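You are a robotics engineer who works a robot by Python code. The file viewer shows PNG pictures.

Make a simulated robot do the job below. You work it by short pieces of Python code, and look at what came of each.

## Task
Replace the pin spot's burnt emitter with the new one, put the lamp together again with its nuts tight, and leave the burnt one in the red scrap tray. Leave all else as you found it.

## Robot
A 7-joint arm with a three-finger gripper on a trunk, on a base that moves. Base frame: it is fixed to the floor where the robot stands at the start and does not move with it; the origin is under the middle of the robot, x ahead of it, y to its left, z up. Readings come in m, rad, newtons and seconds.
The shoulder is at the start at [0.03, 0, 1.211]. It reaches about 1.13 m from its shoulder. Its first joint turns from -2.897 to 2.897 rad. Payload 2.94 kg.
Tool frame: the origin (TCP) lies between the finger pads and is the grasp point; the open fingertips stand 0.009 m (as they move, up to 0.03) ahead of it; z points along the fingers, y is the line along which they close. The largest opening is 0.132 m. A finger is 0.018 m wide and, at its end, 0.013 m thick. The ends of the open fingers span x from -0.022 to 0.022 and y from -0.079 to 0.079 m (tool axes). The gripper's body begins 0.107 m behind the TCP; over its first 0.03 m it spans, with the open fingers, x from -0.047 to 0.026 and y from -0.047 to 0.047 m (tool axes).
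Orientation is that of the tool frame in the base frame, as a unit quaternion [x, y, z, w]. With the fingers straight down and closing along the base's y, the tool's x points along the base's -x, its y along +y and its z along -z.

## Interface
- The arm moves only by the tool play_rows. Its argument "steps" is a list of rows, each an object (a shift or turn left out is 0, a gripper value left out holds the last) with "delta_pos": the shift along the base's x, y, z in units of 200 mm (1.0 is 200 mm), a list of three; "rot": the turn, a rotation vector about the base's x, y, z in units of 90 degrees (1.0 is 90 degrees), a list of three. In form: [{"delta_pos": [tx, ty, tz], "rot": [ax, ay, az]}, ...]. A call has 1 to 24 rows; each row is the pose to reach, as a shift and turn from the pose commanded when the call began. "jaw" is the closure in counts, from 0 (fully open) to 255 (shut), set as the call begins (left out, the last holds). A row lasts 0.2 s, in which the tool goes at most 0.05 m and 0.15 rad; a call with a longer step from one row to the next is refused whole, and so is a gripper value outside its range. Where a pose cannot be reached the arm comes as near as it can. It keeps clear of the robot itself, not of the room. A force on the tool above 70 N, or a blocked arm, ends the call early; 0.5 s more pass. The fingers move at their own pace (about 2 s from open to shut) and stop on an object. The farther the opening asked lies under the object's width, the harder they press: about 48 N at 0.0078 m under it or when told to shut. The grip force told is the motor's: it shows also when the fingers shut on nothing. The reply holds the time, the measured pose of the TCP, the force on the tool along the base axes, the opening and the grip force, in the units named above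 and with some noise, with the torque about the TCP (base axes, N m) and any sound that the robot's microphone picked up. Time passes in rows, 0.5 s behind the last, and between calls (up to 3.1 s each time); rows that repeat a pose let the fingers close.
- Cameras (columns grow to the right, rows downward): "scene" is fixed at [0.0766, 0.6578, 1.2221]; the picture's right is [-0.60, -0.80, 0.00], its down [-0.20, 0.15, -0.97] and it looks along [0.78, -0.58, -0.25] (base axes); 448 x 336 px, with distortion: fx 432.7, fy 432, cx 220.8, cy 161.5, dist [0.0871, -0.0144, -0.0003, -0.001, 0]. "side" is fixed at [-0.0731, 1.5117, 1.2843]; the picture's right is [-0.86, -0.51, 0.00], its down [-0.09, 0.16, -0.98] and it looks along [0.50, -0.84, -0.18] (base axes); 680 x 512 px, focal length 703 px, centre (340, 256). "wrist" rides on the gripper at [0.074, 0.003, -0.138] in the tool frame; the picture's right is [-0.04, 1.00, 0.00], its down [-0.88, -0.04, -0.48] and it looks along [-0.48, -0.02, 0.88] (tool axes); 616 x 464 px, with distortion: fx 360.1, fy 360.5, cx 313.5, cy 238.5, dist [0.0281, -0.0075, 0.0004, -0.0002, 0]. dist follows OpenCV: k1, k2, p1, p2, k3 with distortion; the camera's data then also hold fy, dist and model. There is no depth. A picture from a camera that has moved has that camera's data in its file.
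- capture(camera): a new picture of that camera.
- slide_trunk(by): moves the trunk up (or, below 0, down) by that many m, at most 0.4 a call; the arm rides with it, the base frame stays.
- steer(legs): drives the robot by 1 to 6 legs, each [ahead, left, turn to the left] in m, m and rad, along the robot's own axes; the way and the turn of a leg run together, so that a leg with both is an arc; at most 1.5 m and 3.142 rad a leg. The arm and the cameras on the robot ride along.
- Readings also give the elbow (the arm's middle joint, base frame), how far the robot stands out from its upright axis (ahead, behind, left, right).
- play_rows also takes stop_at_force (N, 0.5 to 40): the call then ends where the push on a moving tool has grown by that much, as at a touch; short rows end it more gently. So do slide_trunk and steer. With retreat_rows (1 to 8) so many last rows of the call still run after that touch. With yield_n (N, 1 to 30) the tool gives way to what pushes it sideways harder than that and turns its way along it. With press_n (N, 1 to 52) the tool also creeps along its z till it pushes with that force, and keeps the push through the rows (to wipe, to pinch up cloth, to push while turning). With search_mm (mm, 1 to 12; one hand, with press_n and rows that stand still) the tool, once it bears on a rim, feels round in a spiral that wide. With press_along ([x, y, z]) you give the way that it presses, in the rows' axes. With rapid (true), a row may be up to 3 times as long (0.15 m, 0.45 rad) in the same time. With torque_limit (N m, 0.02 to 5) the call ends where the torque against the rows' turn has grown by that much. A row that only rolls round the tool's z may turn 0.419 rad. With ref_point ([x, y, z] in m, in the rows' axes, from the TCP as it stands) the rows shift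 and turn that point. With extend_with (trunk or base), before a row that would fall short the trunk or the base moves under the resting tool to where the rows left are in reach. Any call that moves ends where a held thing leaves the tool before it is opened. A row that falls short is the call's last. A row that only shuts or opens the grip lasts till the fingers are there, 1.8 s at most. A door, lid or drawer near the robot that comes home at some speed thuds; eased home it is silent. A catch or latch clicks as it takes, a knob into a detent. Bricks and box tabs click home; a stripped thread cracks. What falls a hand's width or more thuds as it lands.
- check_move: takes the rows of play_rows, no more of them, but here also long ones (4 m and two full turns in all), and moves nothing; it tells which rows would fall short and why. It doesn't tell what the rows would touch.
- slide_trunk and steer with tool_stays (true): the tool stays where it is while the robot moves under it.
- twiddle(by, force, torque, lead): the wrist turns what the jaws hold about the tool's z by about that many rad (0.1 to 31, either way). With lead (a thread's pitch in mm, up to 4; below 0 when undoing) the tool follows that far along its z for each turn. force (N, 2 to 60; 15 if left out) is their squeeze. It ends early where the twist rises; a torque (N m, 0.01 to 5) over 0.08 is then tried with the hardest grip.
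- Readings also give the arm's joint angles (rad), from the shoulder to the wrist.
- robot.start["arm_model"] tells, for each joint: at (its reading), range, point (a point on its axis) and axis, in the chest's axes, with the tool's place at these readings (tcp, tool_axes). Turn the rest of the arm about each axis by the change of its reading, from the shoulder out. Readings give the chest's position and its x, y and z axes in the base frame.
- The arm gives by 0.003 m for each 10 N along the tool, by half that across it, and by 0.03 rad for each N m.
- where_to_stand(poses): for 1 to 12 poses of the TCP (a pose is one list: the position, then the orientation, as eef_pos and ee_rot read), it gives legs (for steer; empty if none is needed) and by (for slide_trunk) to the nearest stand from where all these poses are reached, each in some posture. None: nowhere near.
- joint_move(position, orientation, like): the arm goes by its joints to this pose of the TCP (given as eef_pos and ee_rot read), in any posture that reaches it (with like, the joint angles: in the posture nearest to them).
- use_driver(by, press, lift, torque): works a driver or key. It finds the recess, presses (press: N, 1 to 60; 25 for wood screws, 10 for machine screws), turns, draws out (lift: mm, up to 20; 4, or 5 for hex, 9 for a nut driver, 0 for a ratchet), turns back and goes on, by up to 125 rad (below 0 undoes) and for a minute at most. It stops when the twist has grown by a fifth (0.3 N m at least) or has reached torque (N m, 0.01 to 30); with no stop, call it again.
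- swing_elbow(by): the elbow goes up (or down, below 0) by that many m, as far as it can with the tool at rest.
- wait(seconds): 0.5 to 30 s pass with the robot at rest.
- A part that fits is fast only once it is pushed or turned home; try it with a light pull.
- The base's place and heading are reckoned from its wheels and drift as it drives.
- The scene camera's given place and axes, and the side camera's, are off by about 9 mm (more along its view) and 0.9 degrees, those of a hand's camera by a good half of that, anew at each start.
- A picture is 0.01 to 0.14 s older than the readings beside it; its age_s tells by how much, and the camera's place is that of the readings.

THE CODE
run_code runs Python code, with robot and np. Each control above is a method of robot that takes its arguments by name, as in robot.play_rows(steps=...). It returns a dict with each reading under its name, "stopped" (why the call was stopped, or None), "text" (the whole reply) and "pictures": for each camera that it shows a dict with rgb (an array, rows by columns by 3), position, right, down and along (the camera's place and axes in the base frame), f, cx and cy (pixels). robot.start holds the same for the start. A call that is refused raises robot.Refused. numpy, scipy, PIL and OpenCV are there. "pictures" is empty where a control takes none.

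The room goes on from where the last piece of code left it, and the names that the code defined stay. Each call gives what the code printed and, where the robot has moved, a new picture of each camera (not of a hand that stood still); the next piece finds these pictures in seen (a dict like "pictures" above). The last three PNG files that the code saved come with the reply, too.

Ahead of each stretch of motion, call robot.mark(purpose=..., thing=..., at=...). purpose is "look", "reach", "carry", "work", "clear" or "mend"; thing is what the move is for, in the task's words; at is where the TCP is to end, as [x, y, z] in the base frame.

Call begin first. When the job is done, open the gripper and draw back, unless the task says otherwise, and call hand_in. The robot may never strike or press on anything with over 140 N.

Request:
begin()

```text
The code runs in /workdir/runs/start0.
time: 0.0
eef_pos: [0.512, -0.0986, 1.0643]
ee_rot: [0.0, 1.0, 0.001, 0.0]
ft_force: [0.8, -0.6, -0.2]
wrist_torque: [0.03, 0.03, -0.02]
finger_gap: 0.1321
gripper_force: 0.1
joint angles: [0.204, 0.094, 0.449, 1.833, 0.0, 0.764, -0.206]
elbow: [0.1983, -0.037, 1.6019]
trunk travel left (down, up): [-0.275, 0.265]
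robot x, y, heading: [-0.003, 0.0008, -0.0]
stands out: [0.572, 0.27, 0.302, 0.27]
chest position: [0.0041, 0.0002, 1.2103]
chest axes: [[1.0, 0.0, -0.0039], [0.0, 1.0, -0.0003], [0.0039, 0.0003, 1.0]]
at 0 s; pictures: scene, wrist, side
```

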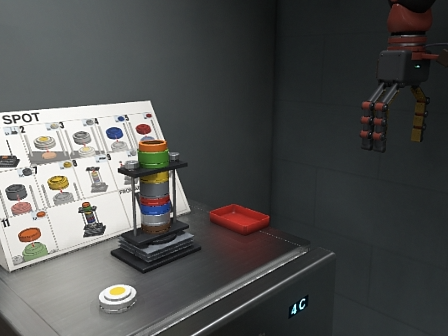

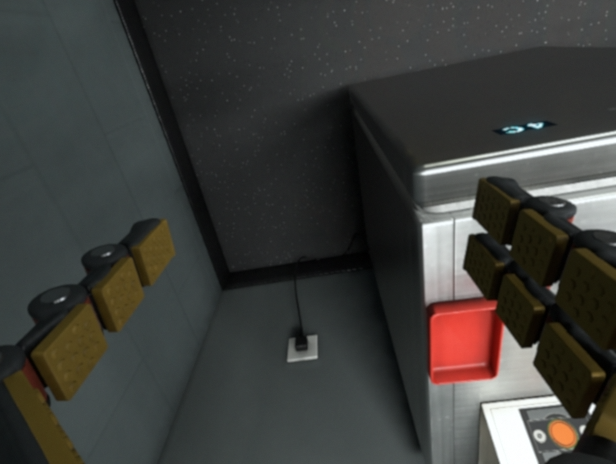

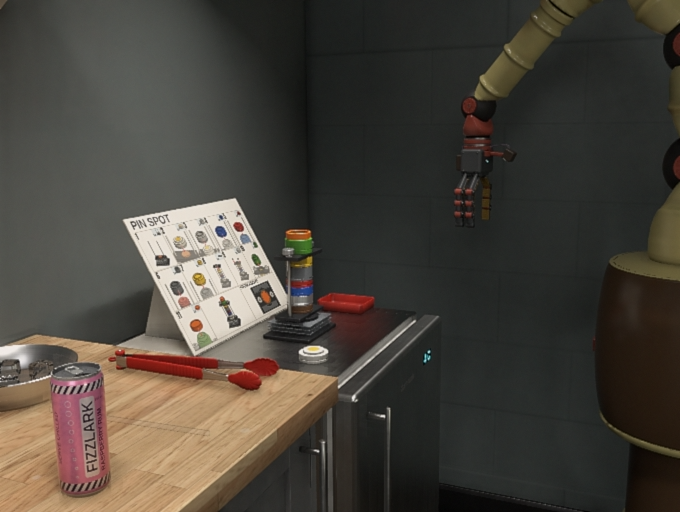

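```python
from PIL import Image
import cv2, json
print(robot.start.keys())
for k,v in robot.start.items():
    if k not in('pictures','text'): print(k,v)
P=robot.start['pictures']
for c in P:
    print(c,{k:v for k,v in P[c].items() if k!='rgb'})
def crop(rgb,box,s,name):
    im=Image.fromarray(rgb).crop(box); im=im.resize((int(im.width*s),int(im.height*s)),Image.LANCZOS); im.save(name); return im
crop(P['scene']['rgb'],(0,90,280,330),4.5,'a.png')
crop(P['side']['rgb'],(110,185,390,375),5,'b.png')
```

```text
dict_keys(['stopped', 'text', 'time', 'eef_pos', 'ee_rot', 'ft_force', 'wrist_torque', 'finger_gap', 'gripper_force', 'joint angles', 'elbow', 'trunk travel left (down, up)', 'robot x, y, heading', 'stands out', 'chest position', 'chest axes', 'pictures', 'arm_model'])
stopped None
time 0.0
eef_pos [0.512, -0.0986, 1.0643]
ee_rot [0.0, 1.0, 0.001, 0.0]
ft_force [0.8, -0.6, -0.2]
wrist_torque [0.03, 0.03, -0.02]
finger_gap 0.1321
gripper_force 0.1
joint angles [0.204, 0.094, 0.449, 1.833, 0.0, 0.764, -0.206]
elbow [0.1983, -0.037, 1.6019]
trunk travel left (down, up) [-0.275, 0.265]
robot x, y, heading [-0.003, 0.0008, -0.0]
stands out [0.572, 0.27, 0.302, 0.27]
chest position [0.0041, 0.0002, 1.2103]
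chest axes [[1.0, 0.0, -0.0039], [0.0, 1.0, -0.0003], [0.0039, 0.0003, 1.0]]
arm_model {'at': [0.2049, 0.09372, 0.44785, 1.83277, 0.0007, 0.76463, -0.20543], 'range': [[-2.86234, 2.86234], [-1.46608, 2.05949], [-0.45379, 1.65806], [0.03491, 2.56563], [-2.86234, 2.86234], [-2.00713, 2.00713], [-3.00197, 3.00197]], 'point': [[0.026, -0.0003, -0.1768], [0.0253, -0.0003, 0.0012], [0.0449, -0.0047, 0.2239], [0.192, -0.0354, 0.3946], [0.3113, -0.0601, 0.3288], [0.5029, -0.0997, 0.1275], [0.5033, -0.0997, 0.0575]], 'axis': [[0.0039, 0.0003, -1.0], [0.2035, 0.9791, 0.0011], [0.2035, 0.9791, 0.0011], [0.2035, 0.9791, 0.0011], [0.6824, -0.141, -0.7172], [0.204, 0.979, 0.0016], [0.0066, 0.0002, -1.0]], 'slides': [False, False, False, False, False, False, False], 'tcp': [0.5046, -0.0997, -0.1405], 'tool_axes': [[-1.0, -0.0001, -0.0066], [-0.0001, 1.0, 0.0002], [0.0066, 0.0002, -1.0]]}
scene {'position': array([0.0766, 0.6578, 1.2221]), 'right': array([-0.5978, -0.8017,  0.    ]), 'down': array([-0.2013,  0.1501, -0.968 ]), 'along': array([ 0.776 , -0.5786, -0.2511]), 'f': 432.7, 'cx': 220.8, 'cy': 161.5, 'fy': 432.0, 'dist': array([ 0.0871, -0.0144, -0.0003, -0.001 ,  0.    ]), 'model': 'radial', 'age_s': 0.115}
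wrist {'position': array([ 0.4363, -0.0964,  1.2022]), 'right': array([ 4.150e-02,  9.992e-01, -4.000e-04]), 'down': array([ 0.8791, -0.0364,  0.4753]), 'along': array([ 0.4749, -0.02  , -0.8798]), 'f': 360.1, 'cx': 313.5, 'cy': 238.5, 'fy': 360.5, 'dist': array([ 0.0281, -0.0075,  0.0004, -0.0002,  0.    ]), 'model': 'radial', 'age_s': 0.027}
side {'position': array([-0.0731,  1.5117,  1.2843]), 'right': array([-0.8591, -0.5118,  0.    ]), 'down': array([-0.093 ,  0.156 , -0.9834]), 'along': array([ 0.5033, -0.8448, -0.1816]), 'f': 703.4, 'cx': 340.0, 'cy': 256.0, 'age_s': 0.076}
at 0 s; pictures: a.png, b.png
```

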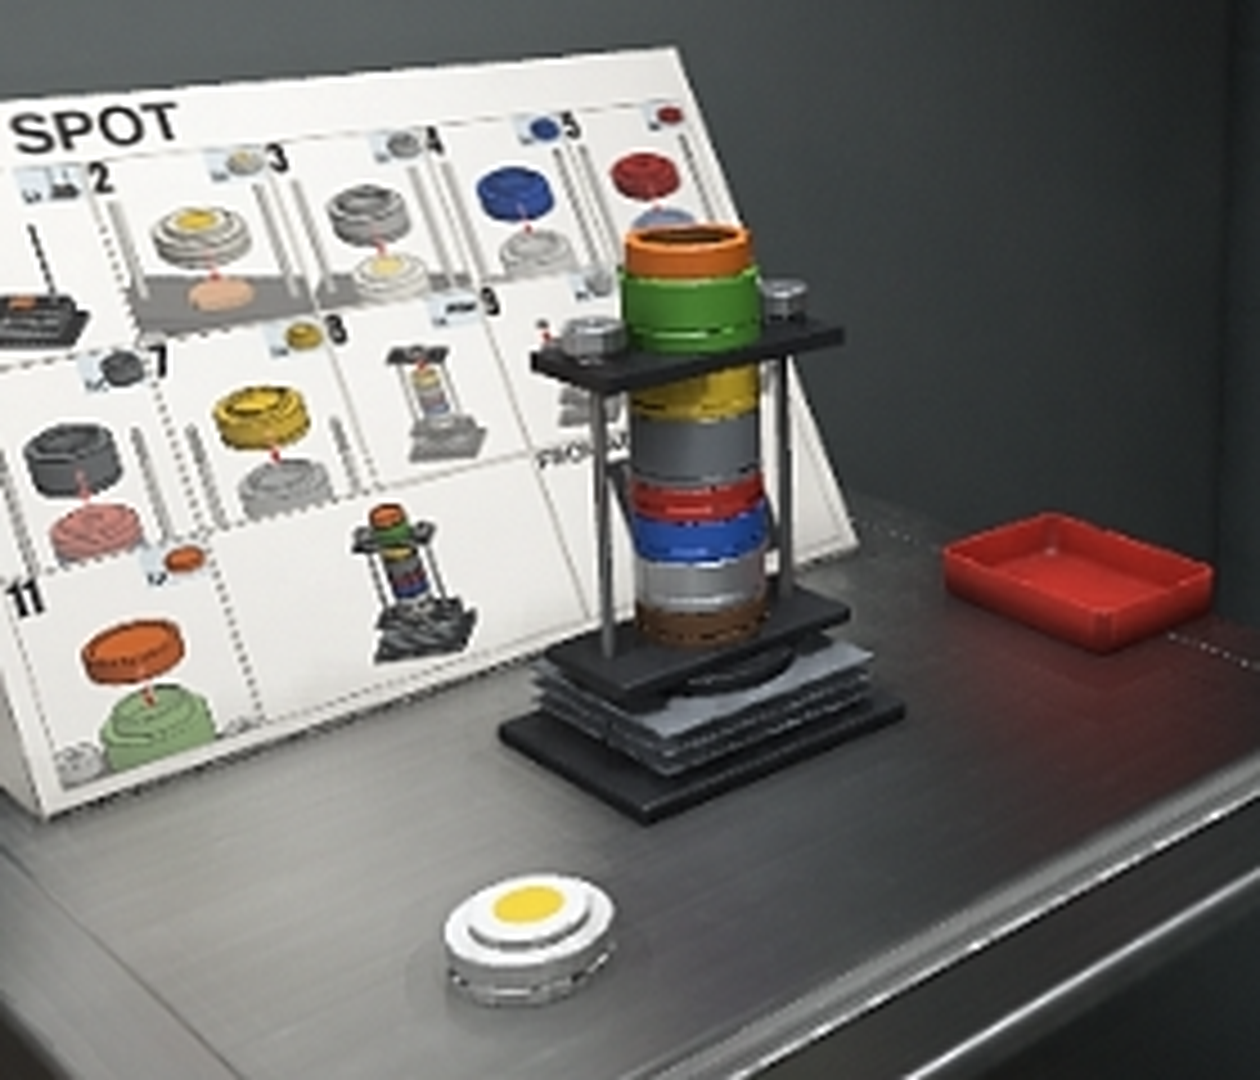

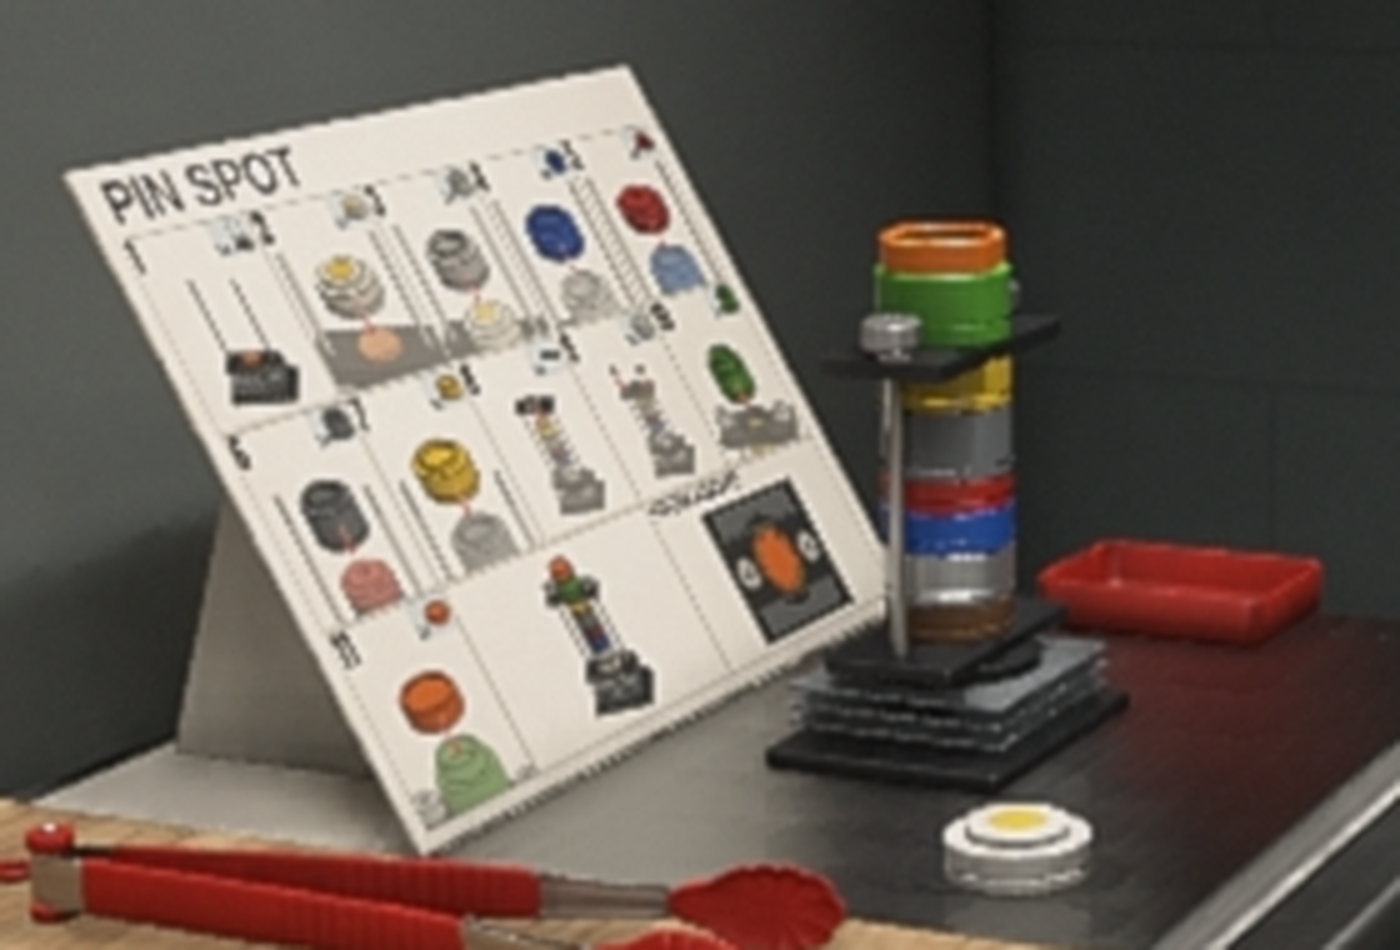

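```python
from scipy.spatial.transform import Rotation as Rot
def cap(c,n=1):
    ps=[robot.capture(camera=c)['pictures'][c] for i in range(n)]
    p=dict(ps[-1]); p['rgb']=np.clip(np.mean([q['rgb'].astype(float) for q in ps],0)+.5,0,255).astype(np.uint8)
    return p
def Kd(p):
    K=np.array([[p['f'],0,p['cx']],[0,p.get('fy',p['f']),p['cy']],[0,0,1.]]); d=np.array(p.get('dist',np.zeros(5)),float); return K,d
def Rc(p): return np.array([p['right'],p['down'],p['along']]).T
def ray(p,u,v):
    K,d=Kd(p); x=cv2.undistortPoints(np.array([[[u,v]]],float),K,d)[0,0]
    r=Rc(p)@np.array([x[0],x[1],1.]); return r/np.linalg.norm(r)
def proj(p,X):
    K,d=Kd(p); X=np.atleast_2d(X).astype(float); Y=(X-p['position'])@Rc(p)
    return cv2.projectPoints(Y,np.zeros(3),np.zeros(3),K,d)[0][:,0]
def onz(p,u,v,z):
    r=ray(p,u,v); o=np.array(p['position']); return o+r*(z-o[2])/r[2]
def tri(obs):
    A=np.zeros((3,3));b=np.zeros(3)
    for p,u,v in obs:
        r=ray(p,u,v);M=np.eye(3)-np.outer(r,r);A+=M;b+=M@p['position']
    X=np.linalg.solve(A,b)
    return X,[np.round(proj(p,X)[0]-[u,v],1) for p,u,v in obs]
S0=cap('scene',12); D0=cap('side',12); W0=cap('wrist',8)
print(robot.capture(camera='scene')['text'])
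def gcrop(p,box,s,name,step=10):
    from PIL import ImageDraw
    rgb=p['rgb'] if isinstance(p,dict) else p
    im=Image.fromarray(rgb).crop(box); im=im.resize((int(im.width*s),int(im.height*s)),Image.BICUBIC)
    d=ImageDraw.Draw(im)
    for u in range((box[0]//step+1)*step,box[2],step):
        x=(u-box[0]+.5)*s; d.line([(x,0),(x,8)],fill=(0,255,255)); d.text((x+2,8),str(u),fill=(0,255,255))
    for v in range((box[1]//step+1)*step,box[3],step):
        y=(v-box[1]+.5)*s; d.line([(0,y),(8,y)],fill=(0,255,255)); d.text((10,y-5),str(v),fill=(0,255,255))
    if name: im.save(name)
    return im
gcrop(S0,(90,130,220,320),7,'a.png'); gcrop(D0,(250,220,385,370),8,'b.png'); gcrop(W0,(400,280,616,464),5,'c.png')
```

```text
taken
at 0 s; pictures: a.png, b.png, c.png
```

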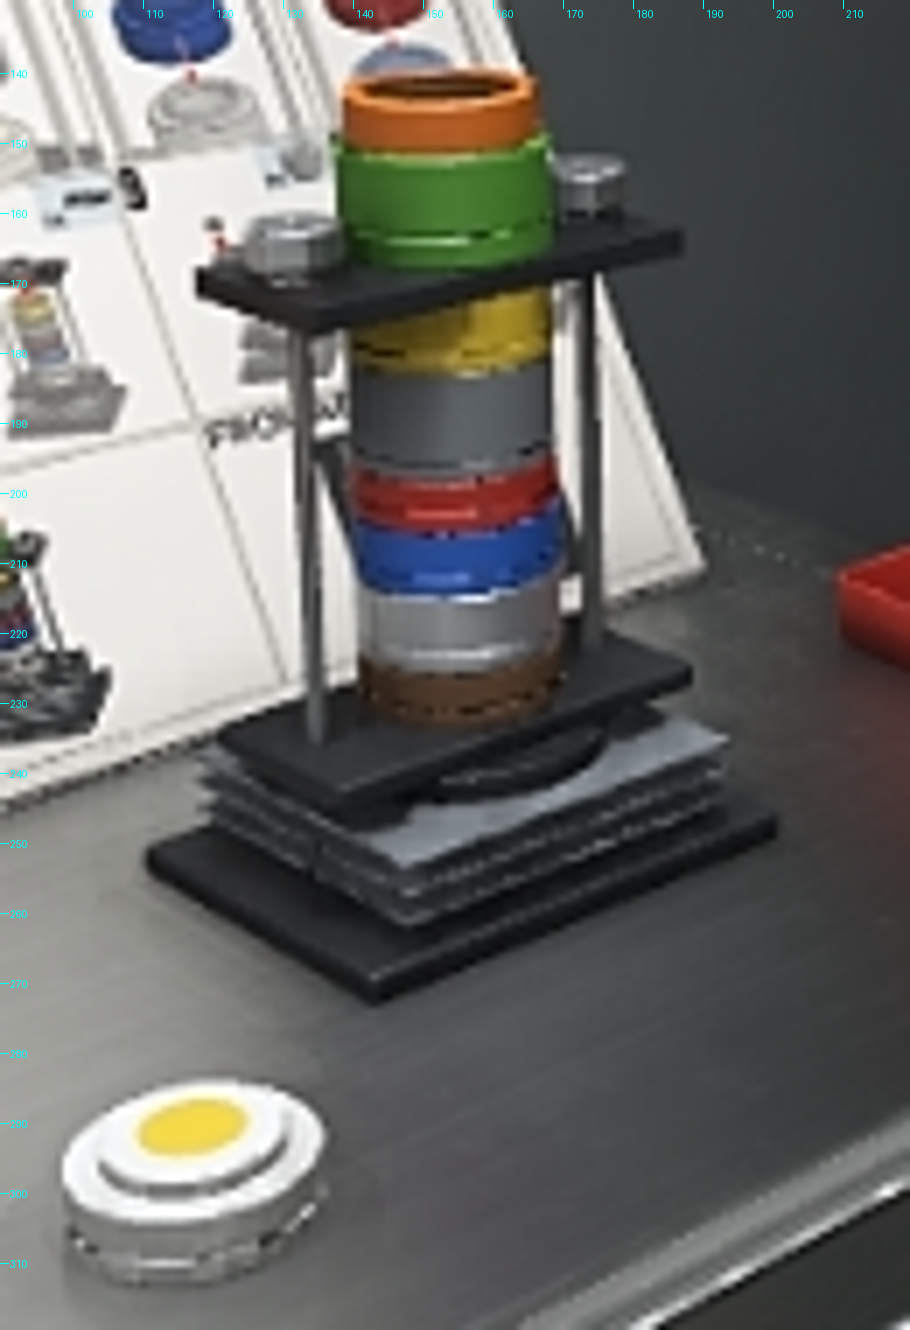

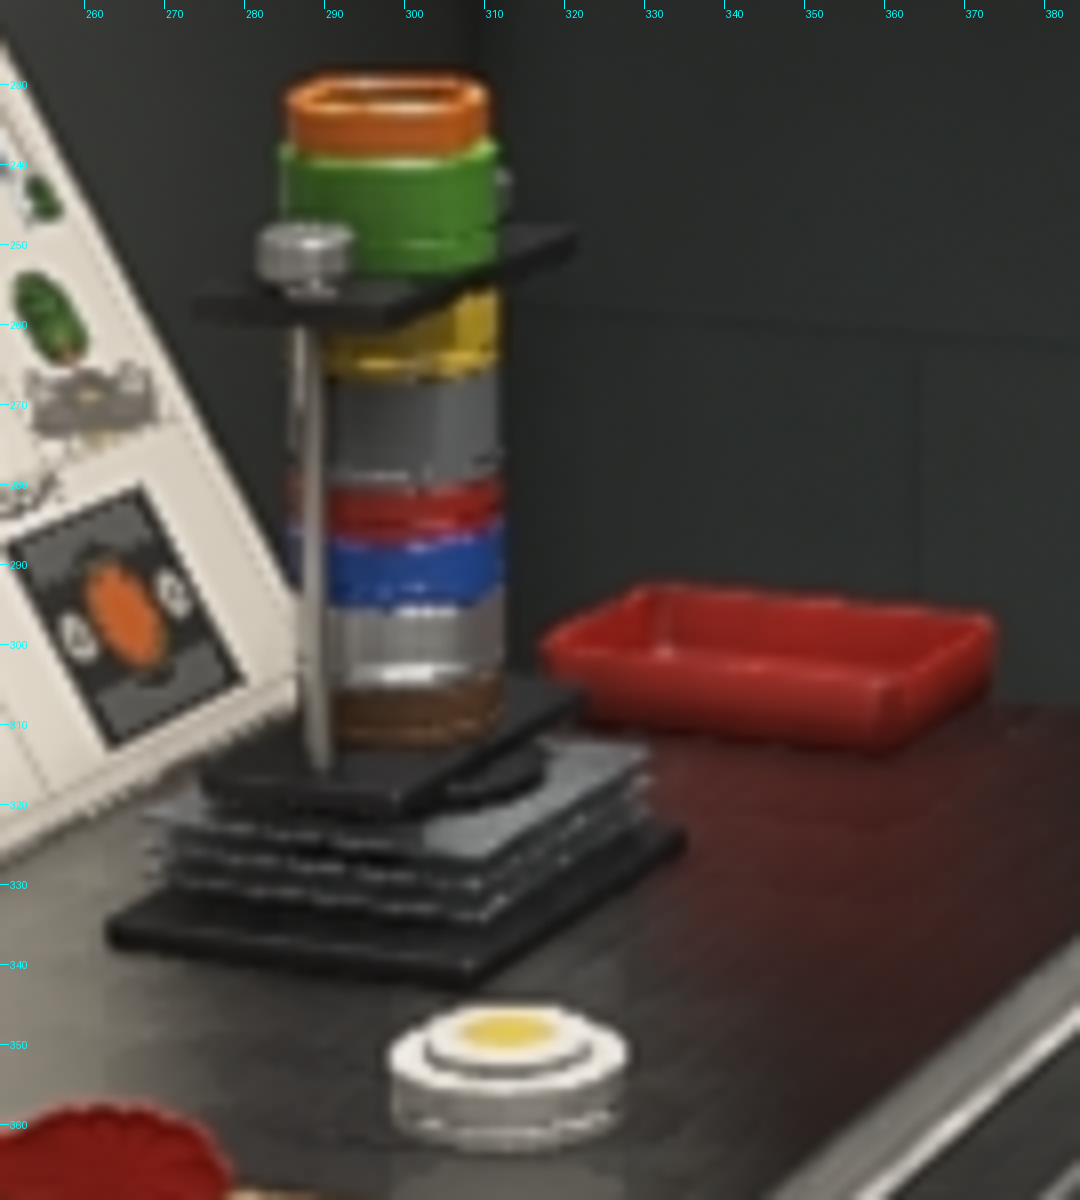

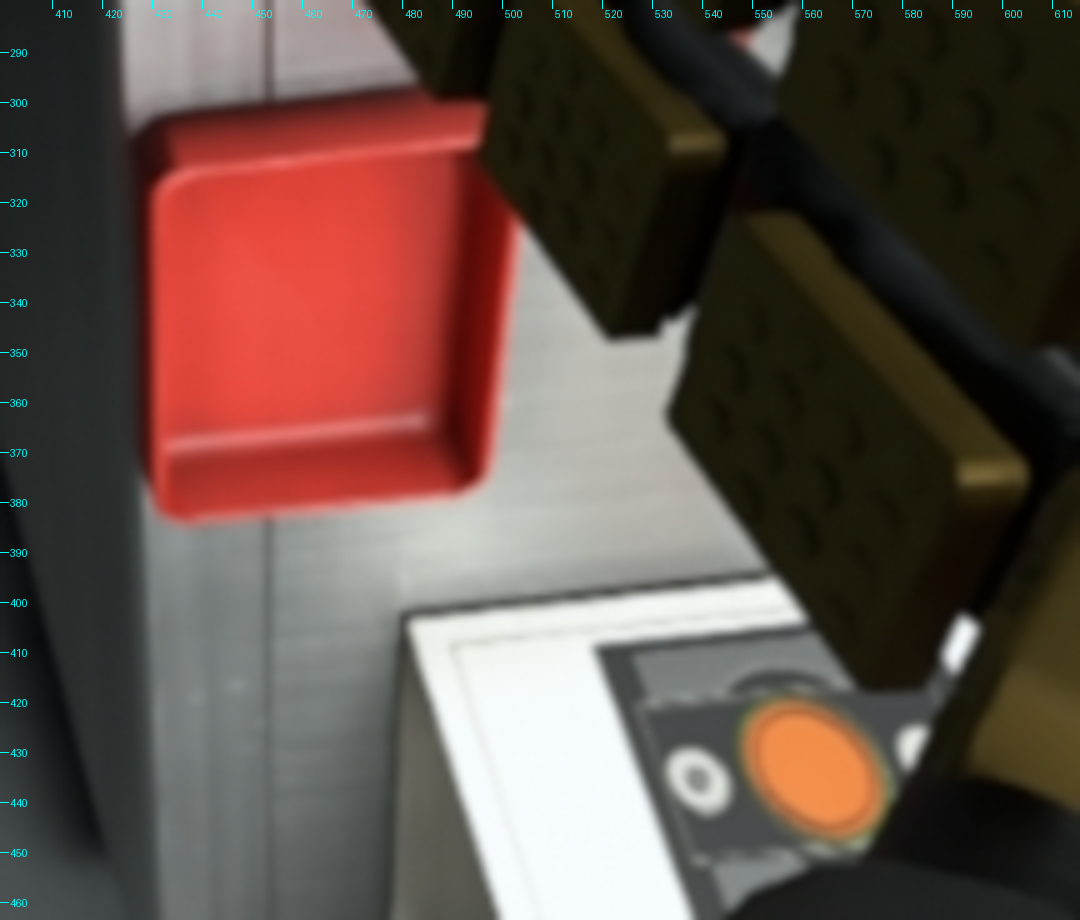

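```python
np.set_printoptions(precision=4,suppress=True,linewidth=160)
def sc(x,y,box=(90,130),s=7): return (box[0]+x/s-.5, box[1]+y/s-.5)
def dc(x,y,box=(250,220),s=8): return (box[0]+x/s-.5, box[1]+y/s-.5)
pts={'orange top':((440,88),(387,94)),
'nutL top':((293,228),(305,233)),
'emit top':((192,1126),(508,1031)),
'rodL bottom':((317,742),(321,768)),
'base corner near bottom':((378,1003),(472,988)),
'base corner left bottom':((147,870),(107,945)),
'base corner right bottom':((778,832),(686,852)),
'top plate near top':((313,318),(385,310)),
'top plate right top':((684,230),(578,230)),
'top plate left top':((196,270),(192,302)),
'low plate near top':((338,795),(405,797)),
'low plate right top':((693,670),(585,692)),
'low plate left top':((217,735),(200,765)),
}
for k,(a,b) in pts.items():
    X,e=tri([(S0,*sc(*a)),(D0,*dc(*b))]); print(k,X,e)
for k,(a,b) in {'sheet TR':((150.5,100.5),(235.5,197.5)),'sheet BL':((10,271.5),(194.5,355)),'sheet BR':((190.5,211),(289,304))}.items():
    print(k,tri([(S0,*a),(D0,*b)]))
print('tray', tri([(S0,233,204),(D0,331,292.5),(W0,431,383)]), tri([(S0,209.5,212.5),(D0,317,299.5),(W0,497,377)]),tri([(S0,269.5,216),(D0,373.5,297),(W0,431,314)]))
print('sheet BR', tri([(S0,190.5,211),(W0,481,403)]))
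```

```text
orange top [0.7452 0.309  1.0664] [array([-0.2, -1.3]), array([0.2, 1. ])]
nutL top [0.7417 0.352  1.037 ] [array([-0.2, -0.9]), array([0.2, 0.8])]
emit top [0.6305 0.4347 0.8715] [array([0.7, 2.6]), array([-0.9, -1.8])]
rodL bottom [0.7392 0.3533 0.8998] [array([0.2, 0.9]), array([-0.3, -0.7])]
base corner near bottom [0.6862 0.3647 0.8532] [array([0.4, 1.5]), array([-0.6, -1.2])]
base corner left bottom [0.79   0.3794 0.8517] [array([0.3, 1.2]), array([-0.4, -1. ])]
base corner right bottom [0.6977 0.2407 0.8566] [array([0.5, 1.5]), array([-0.6, -1.2])]
top plate near top [0.7103 0.3626 1.0226] [array([-0.1, -0.5]), array([0.1, 0.4])]
top plate right top [0.7222 0.2526 1.0249] [array([-0.1, -0.8]), array([0.1, 0.6])]
top plate left top [0.7678 0.3661 1.0209] [array([0. , 0.2]), array([-0.1, -0.2])]
low plate near top [0.7066 0.3633 0.8997] [array([0.3, 1.3]), array([-0.4, -1. ])]
low plate right top [0.7221 0.2519 0.8995] [array([0.2, 0.6]), array([-0.2, -0.5])]
low plate left top [0.7655 0.3689 0.8987] [array([-0.1, -0.2]), array([0.1, 0.2])]
sheet TR (array([1.0307, 0.1601, 1.106 ]), [array([-0.2, -2.4]), array([0.2, 2.3])])
sheet BL (array([0.8355, 0.5372, 0.8508]), [array([0.2, 1. ]), array([-0.3, -0.8])])
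sheet BR (array([0.886 , 0.1436, 0.8557]), [array([-0.2, -0.8]), array([0.3, 0.7])])
tray (array([0.8358, 0.0452, 0.8693]), [array([ 3.4, -2. ]), array([-3. ,  1.2]), array([ 2. , -2.3])]) (array([0.8235, 0.1264, 0.8708]), [array([ 2.2, -2.3]), array([-2.4,  0.9]), array([ 0.9, -3.3])]) (array([0.7212, 0.033 , 0.8699]), [array([ 4., -1.]), array([-3.1,  1. ]), array([ 2.6, -0.7])])
sheet BR (array([0.9102, 0.129 , 0.8452]), [array([-0.5, -0.9]), array([-0.8, -1.8])])
at 0 s; pictures: none, as the robot has not moved
```

```python
gcrop(S0,(0,90,448,336),3,'a.png',20)
gcrop(S0,(340,0,448,165),7,'b.png'); gcrop(D0,(440,90,530,235),8,'c.png')
# top-down rectification at table height
def topdown(p,z,x0=0.5,x1=1.0,y0=-0.05,y1=0.65,s=1500):
    ys=np.arange(y1,y0,-1/s); xs=np.arange(x1,x0,-1/s)
    YY,XX=np.meshgrid(ys,xs); X=np.stack([XX,YY,np.full_like(XX,z)],-1).reshape(-1,3)
    K,d=Kd(p); Y=(X-p['position'])@Rc(p); x=Y[:,0]/Y[:,2]; y=Y[:,1]/Y[:,2]; r2=x*x+y*y
    k=1+d[0]*r2+d[1]*r2*r2
    u=K[0,0]*(x*k+2*d[2]*x*y+d[3]*(r2+2*x*x))+K[0,2]; v=K[1,1]*(y*k+d[2]*(r2+2*y*y)+2*d[3]*x*y)+K[1,2]
    u[(Y[:,2]<0)|(r2>2)]=-10
    im=cv2.remap(p['rgb'],u.reshape(XX.shape).astype(np.float32),v.reshape(XX.shape).astype(np.float32),cv2.INTER_CUBIC)
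    return im
def gridtd(im,x0,x1,y0,y1,s,step=0.05):
    im=im.copy()
    for x in np.arange(np.ceil(x0/step)*step,x1,step):
        r=int(round((x1-x)*s)); cv2.line(im,(0,r),(im.shape[1],r),(0,200,200),1); cv2.putText(im,'%.3f'%x,(2,r-2),0,0.4,(0,255,255))
    for y in np.arange(np.ceil(y0/step)*step,y1,step):
        c=int(round((y1-y)*s)); cv2.line(im,(c,0),(c,im.shape[0]),(0,200,200),1); cv2.putText(im,'%.3f'%y,(c+2,12),0,0.4,(0,255,255))
    return im
Image.fromarray(gridtd(topdown(S0,0.853),0.5,1.0,-0.05,0.65,1500)).save('a.png')
```

```text
at 0 s; pictures: b.png, c.png, a.png
```

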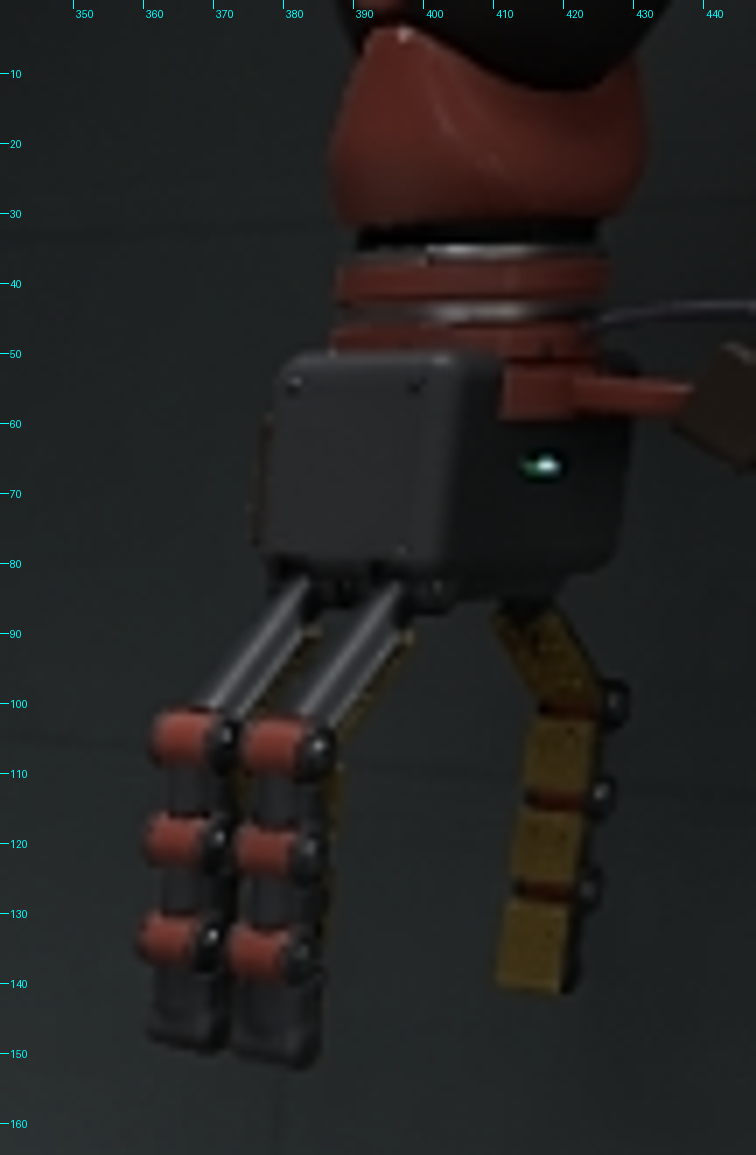

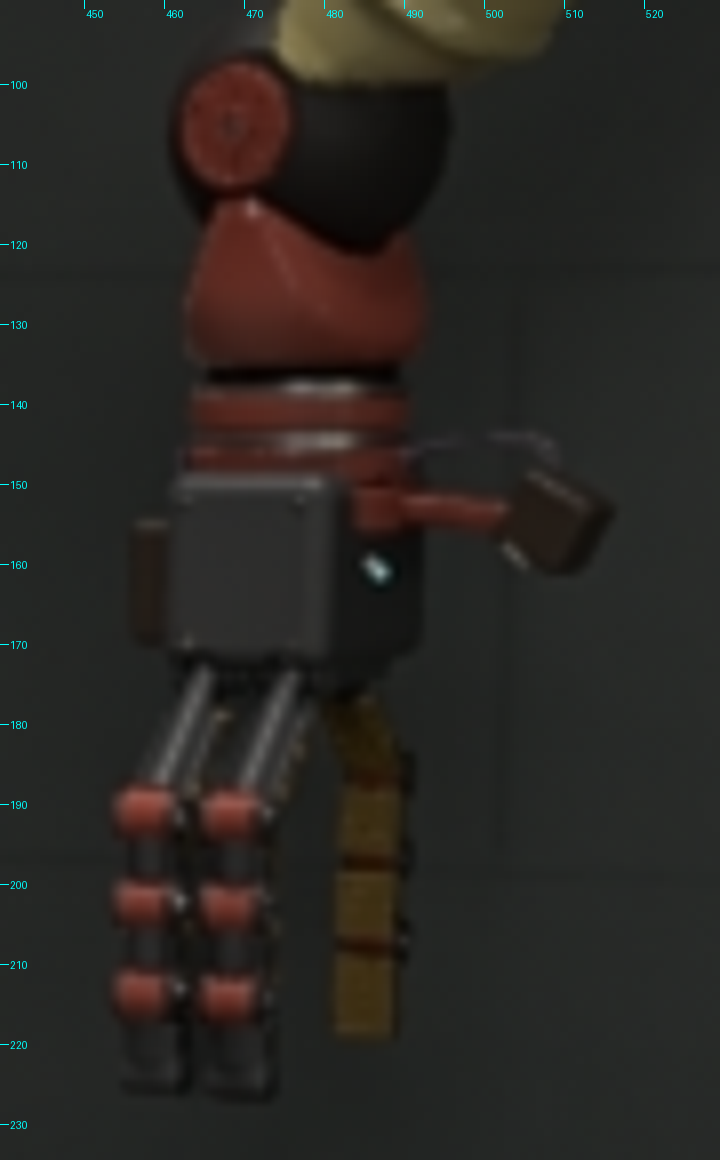

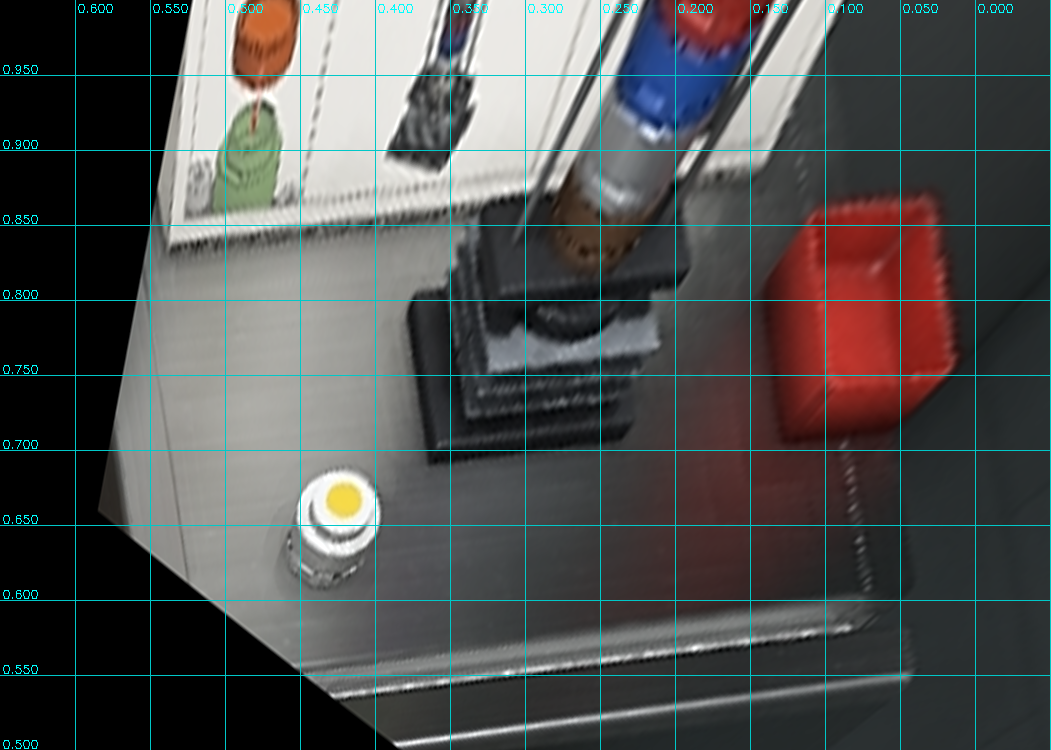

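```python
R0=Rot.from_quat([0,1,0,0])
def RY(deg): return Rot.from_euler('z',deg,degrees=True)*R0
class St: pass
st=St(); st.p=np.array(robot.start['eef_pos']); st.R=R0; st.last=robot.start
def yaw_of(R):
    y=R.apply([0,1,0]); return np.degrees(np.arctan2(-y[0],y[1]))
def show(r,tag=''):
    R=Rot.from_quat(r['ee_rot']); z=R.apply([0,0,1])
    print(tag,'t=%.1f'%r['time'],'pos',np.array(r['eef_pos']),'yaw %.2f'%yaw_of(R),'z',np.round(z,4),'F',r['ft_force'],'T',r['wrist_torque'],'gap',r['finger_gap'],'gf',r['gripper_force'],'stop:',r['stopped'])
    known=('time:','eef_pos','ee_rot','ft_force','wrist_torque','finger_gap','gripper_force','joint angles','elbow','trunk travel','robot x','stands out','chest')
    for l in r['text'].split('\n'):
        if l.strip() and not l.startswith(known): print('   |',l)
def rows_from(poses):
    return [{'delta_pos':[float(x) for x in (p-st.p)/0.2],'rot':[float(x) for x in (R*st.R.inv()).as_rotvec()/(np.pi/2)]} for p,R in poses]
def plan(wps,v=0.04,w=0.13,blend=0.03,ramp=2.0,p0=None,Rs=None):
    # wps: (pos, R or None[, v]); corners rounded; returns poses, one for each row
    P=[st.p.copy() if p0 is None else np.array(p0)];Rr=st.R if Rs is None else Rs;Q=[np.zeros(3)];V=[]
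    for wp in wps:
        P.append(np.array(wp[0],float)); Q.append(Q[-1] if (len(wp)<2 or wp[1] is None) else (wp[1]*Rr.inv()).as_rotvec()); V.append(wp[2] if len(wp)>2 else v)
    X=[np.r_[p,q] for p,q in zip(P,Q)]
    pts=[X[0]];vs=[]
    for i in range(1,len(X)):
        a=pts[-1];b=X[i]
        if i<len(X)-1:
            l1=np.linalg.norm(X[i][:3]-X[i-1][:3])+1e-9;l2=np.linalg.norm(X[i+1][:3]-X[i][:3])+1e-9
            d=min(blend,l1*.5,l2*.5); s=b+(X[i-1]-b)*d/l1; e=b+(X[i+1]-b)*d/l2
            for t in np.linspace(0,1,41)[1:]: pts.append(a+(s-a)*t); vs.append(V[i-1])
            for t in np.linspace(0,1,21)[1:]: pts.append((1-t)**2*s+2*t*(1-t)*b+t*t*e); vs.append(V[i-1]*(1-t)+V[i]*t)
        else:
            for t in np.linspace(0,1,41)[1:]: pts.append(a+(b-a)*t); vs.append(V[i-1])
    pts=np.array(pts); d=np.diff(pts,axis=0)
    c=np.r_[0,np.cumsum(np.maximum(np.maximum(np.linalg.norm(d[:,:3],axis=1)/np.array(vs),np.linalg.norm(d[:,3:],axis=1)/w),1e-9))]
    L=c[-1]; ra=min(ramp,np.sqrt(L*ramp)) ; n=max(1,int(np.ceil(L+ra-1e-6)))
    tt=np.linspace(0,n,2001); vel=np.minimum(1,np.minimum(tt,n-tt)/max(ra,1e-6)); ss=np.r_[0,np.cumsum((vel[1:]+vel[:-1])/2)]; ss=ss/ss[-1]*L
    out=[]
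    for k in range(1,n+1):
        s=np.interp(k,tt,ss); x=np.array([np.interp(s,c,pts[:,j]) for j in range(6)]); out.append((x[:3],Rot.from_rotvec(x[3:])*Rr))
    return out
def sync(r):
    st.p=np.array(r['eef_pos']); st.R=Rot.from_quat(r['ee_rot'])
def play(poses,tag='',**kw):
    r=None
    while poses:
        ch,poses=poses[:24],poses[24:]
        r=robot.play_rows(steps=rows_from(ch),**kw); st.last=r
        if r['stopped'] or 'press_n' in kw or 'yield_n' in kw: sync(r)
        else: st.p,st.R=ch[-1][0].copy(),ch[-1][1]
        show(r,tag)
        if r['stopped']: break
    return r
def go(wps,tag='',v=0.04,w=0.13,blend=0.03,hold=0,**kw):
    ps=plan(wps,v,w,blend); ps+= [ps[-1]]*hold
    return play(ps,tag,**kw)
def chk(wps):
    print(robot.check_move(steps=rows_from([(np.array(p,float),R) for p,R in wps]))['text'])
chk([((0.68,0.27,1.15),R0),((0.745,0.309,1.12),RY(-84)),((0.745,0.309,1.2),RY(-84)),((0.745,0.309,0.93),RY(-84)),((0.63,0.435,0.89),RY(-84)),((0.78,0.08,0.9),RY(-84))])
robot.mark(purpose='reach',thing='orange and green rings on top of the pin spot',at=[0.68,0.28,1.15])
r=go([((0.68,0.28,1.15),R0)],'approach')
W1=cap('wrist',8); S1=cap('scene',6); D1=cap('side',6); r1=r
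print({k:v for k,v in W1.items() if k!='rgb'}, r.keys(), r['pictures'].keys())
gcrop(W1,(130,170,520,464),3.5,'a.png',20)
```

```text
every row is in reach
approach t=4.0 pos [0.6797 0.2803 1.1518] yaw -0.00 z [ 0.  0. -1.] F [1.1, -0.3, 0.4] T [0.01, 0.03, 0.03] gap 0.1321 gf 0.1 stop: None
   | joints allow a turn about the tool's z of: [2.618, -3.316]
{'position': array([0.6036, 0.2824, 1.2884]), 'right': array([ 0.0422,  0.9991, -0.0017]), 'down': array([ 0.8795, -0.0363,  0.4744]), 'along': array([ 0.4739, -0.0215, -0.8803]), 'f': 360.1, 'cx': 313.5, 'cy': 238.5, 'fy': 360.5, 'dist': array([ 0.0281, -0.0075,  0.0004, -0.0002,  0.    ]), 'model': 'radial', 'age_s': 0.035} dict_keys(['stopped', 'text', 'time', 'eef_pos', 'ee_rot', 'ft_force', 'wrist_torque', 'finger_gap', 'gripper_force', 'joint angles', 'elbow', "joints allow a turn about the tool's z of", 'trunk travel left (down, up)', 'robot x, y, heading', 'stands out', 'chest position', 'chest axes', 'pictures']) dict_keys([])
at 4 s; pictures: scene, wrist, side, a.png
```

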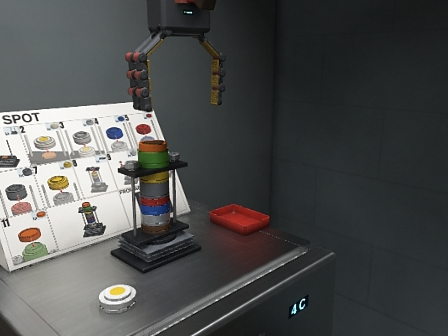

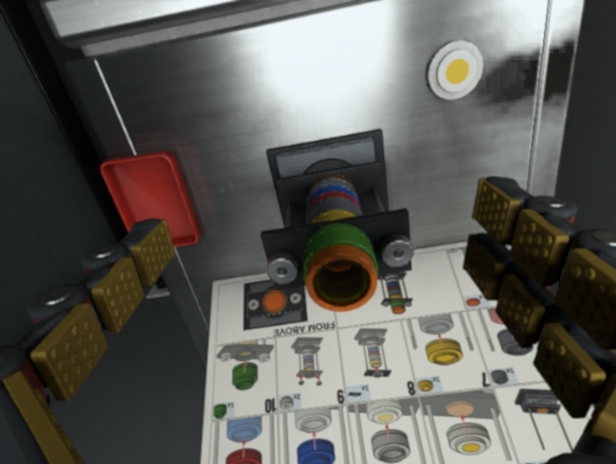

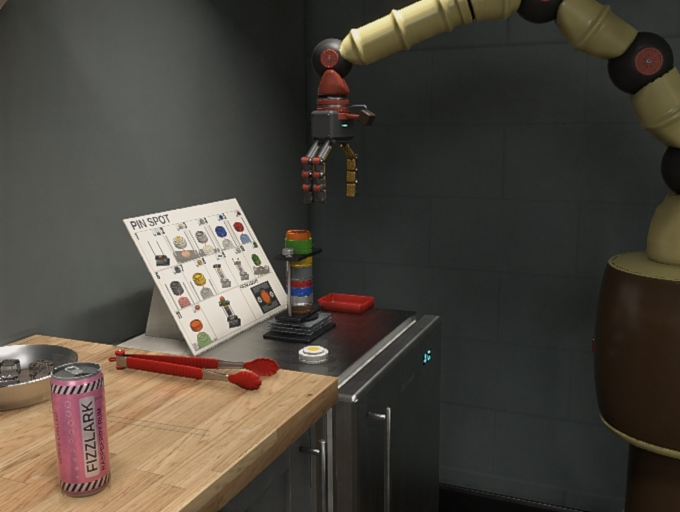

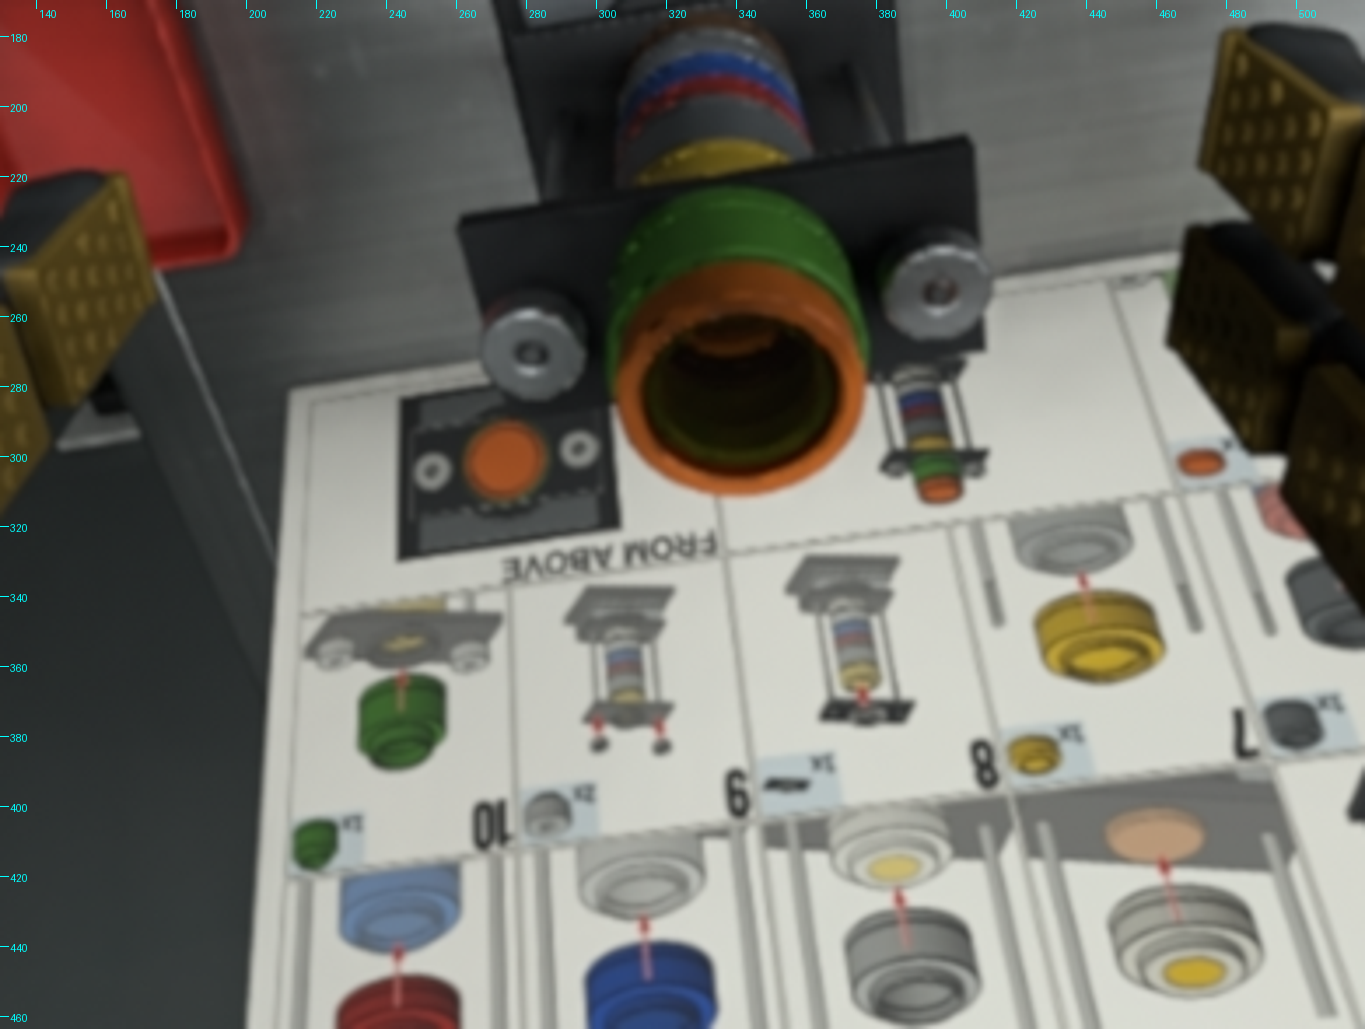

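```python
W1=cap('wrist',20)
im=Image.fromarray(W1['rgb']).crop((195,320,600,464)).rotate(180); im.resize((im.width*4,im.height*4),Image.LANCZOS).save('a.png')
gcrop(W1,(250,120,425,320),6.5,'b.png',10)
gcrop(W1,(415,30,495,110),10,'c.png',10)
```

```text
at 4 s; pictures: a.png, b.png, c.png
```

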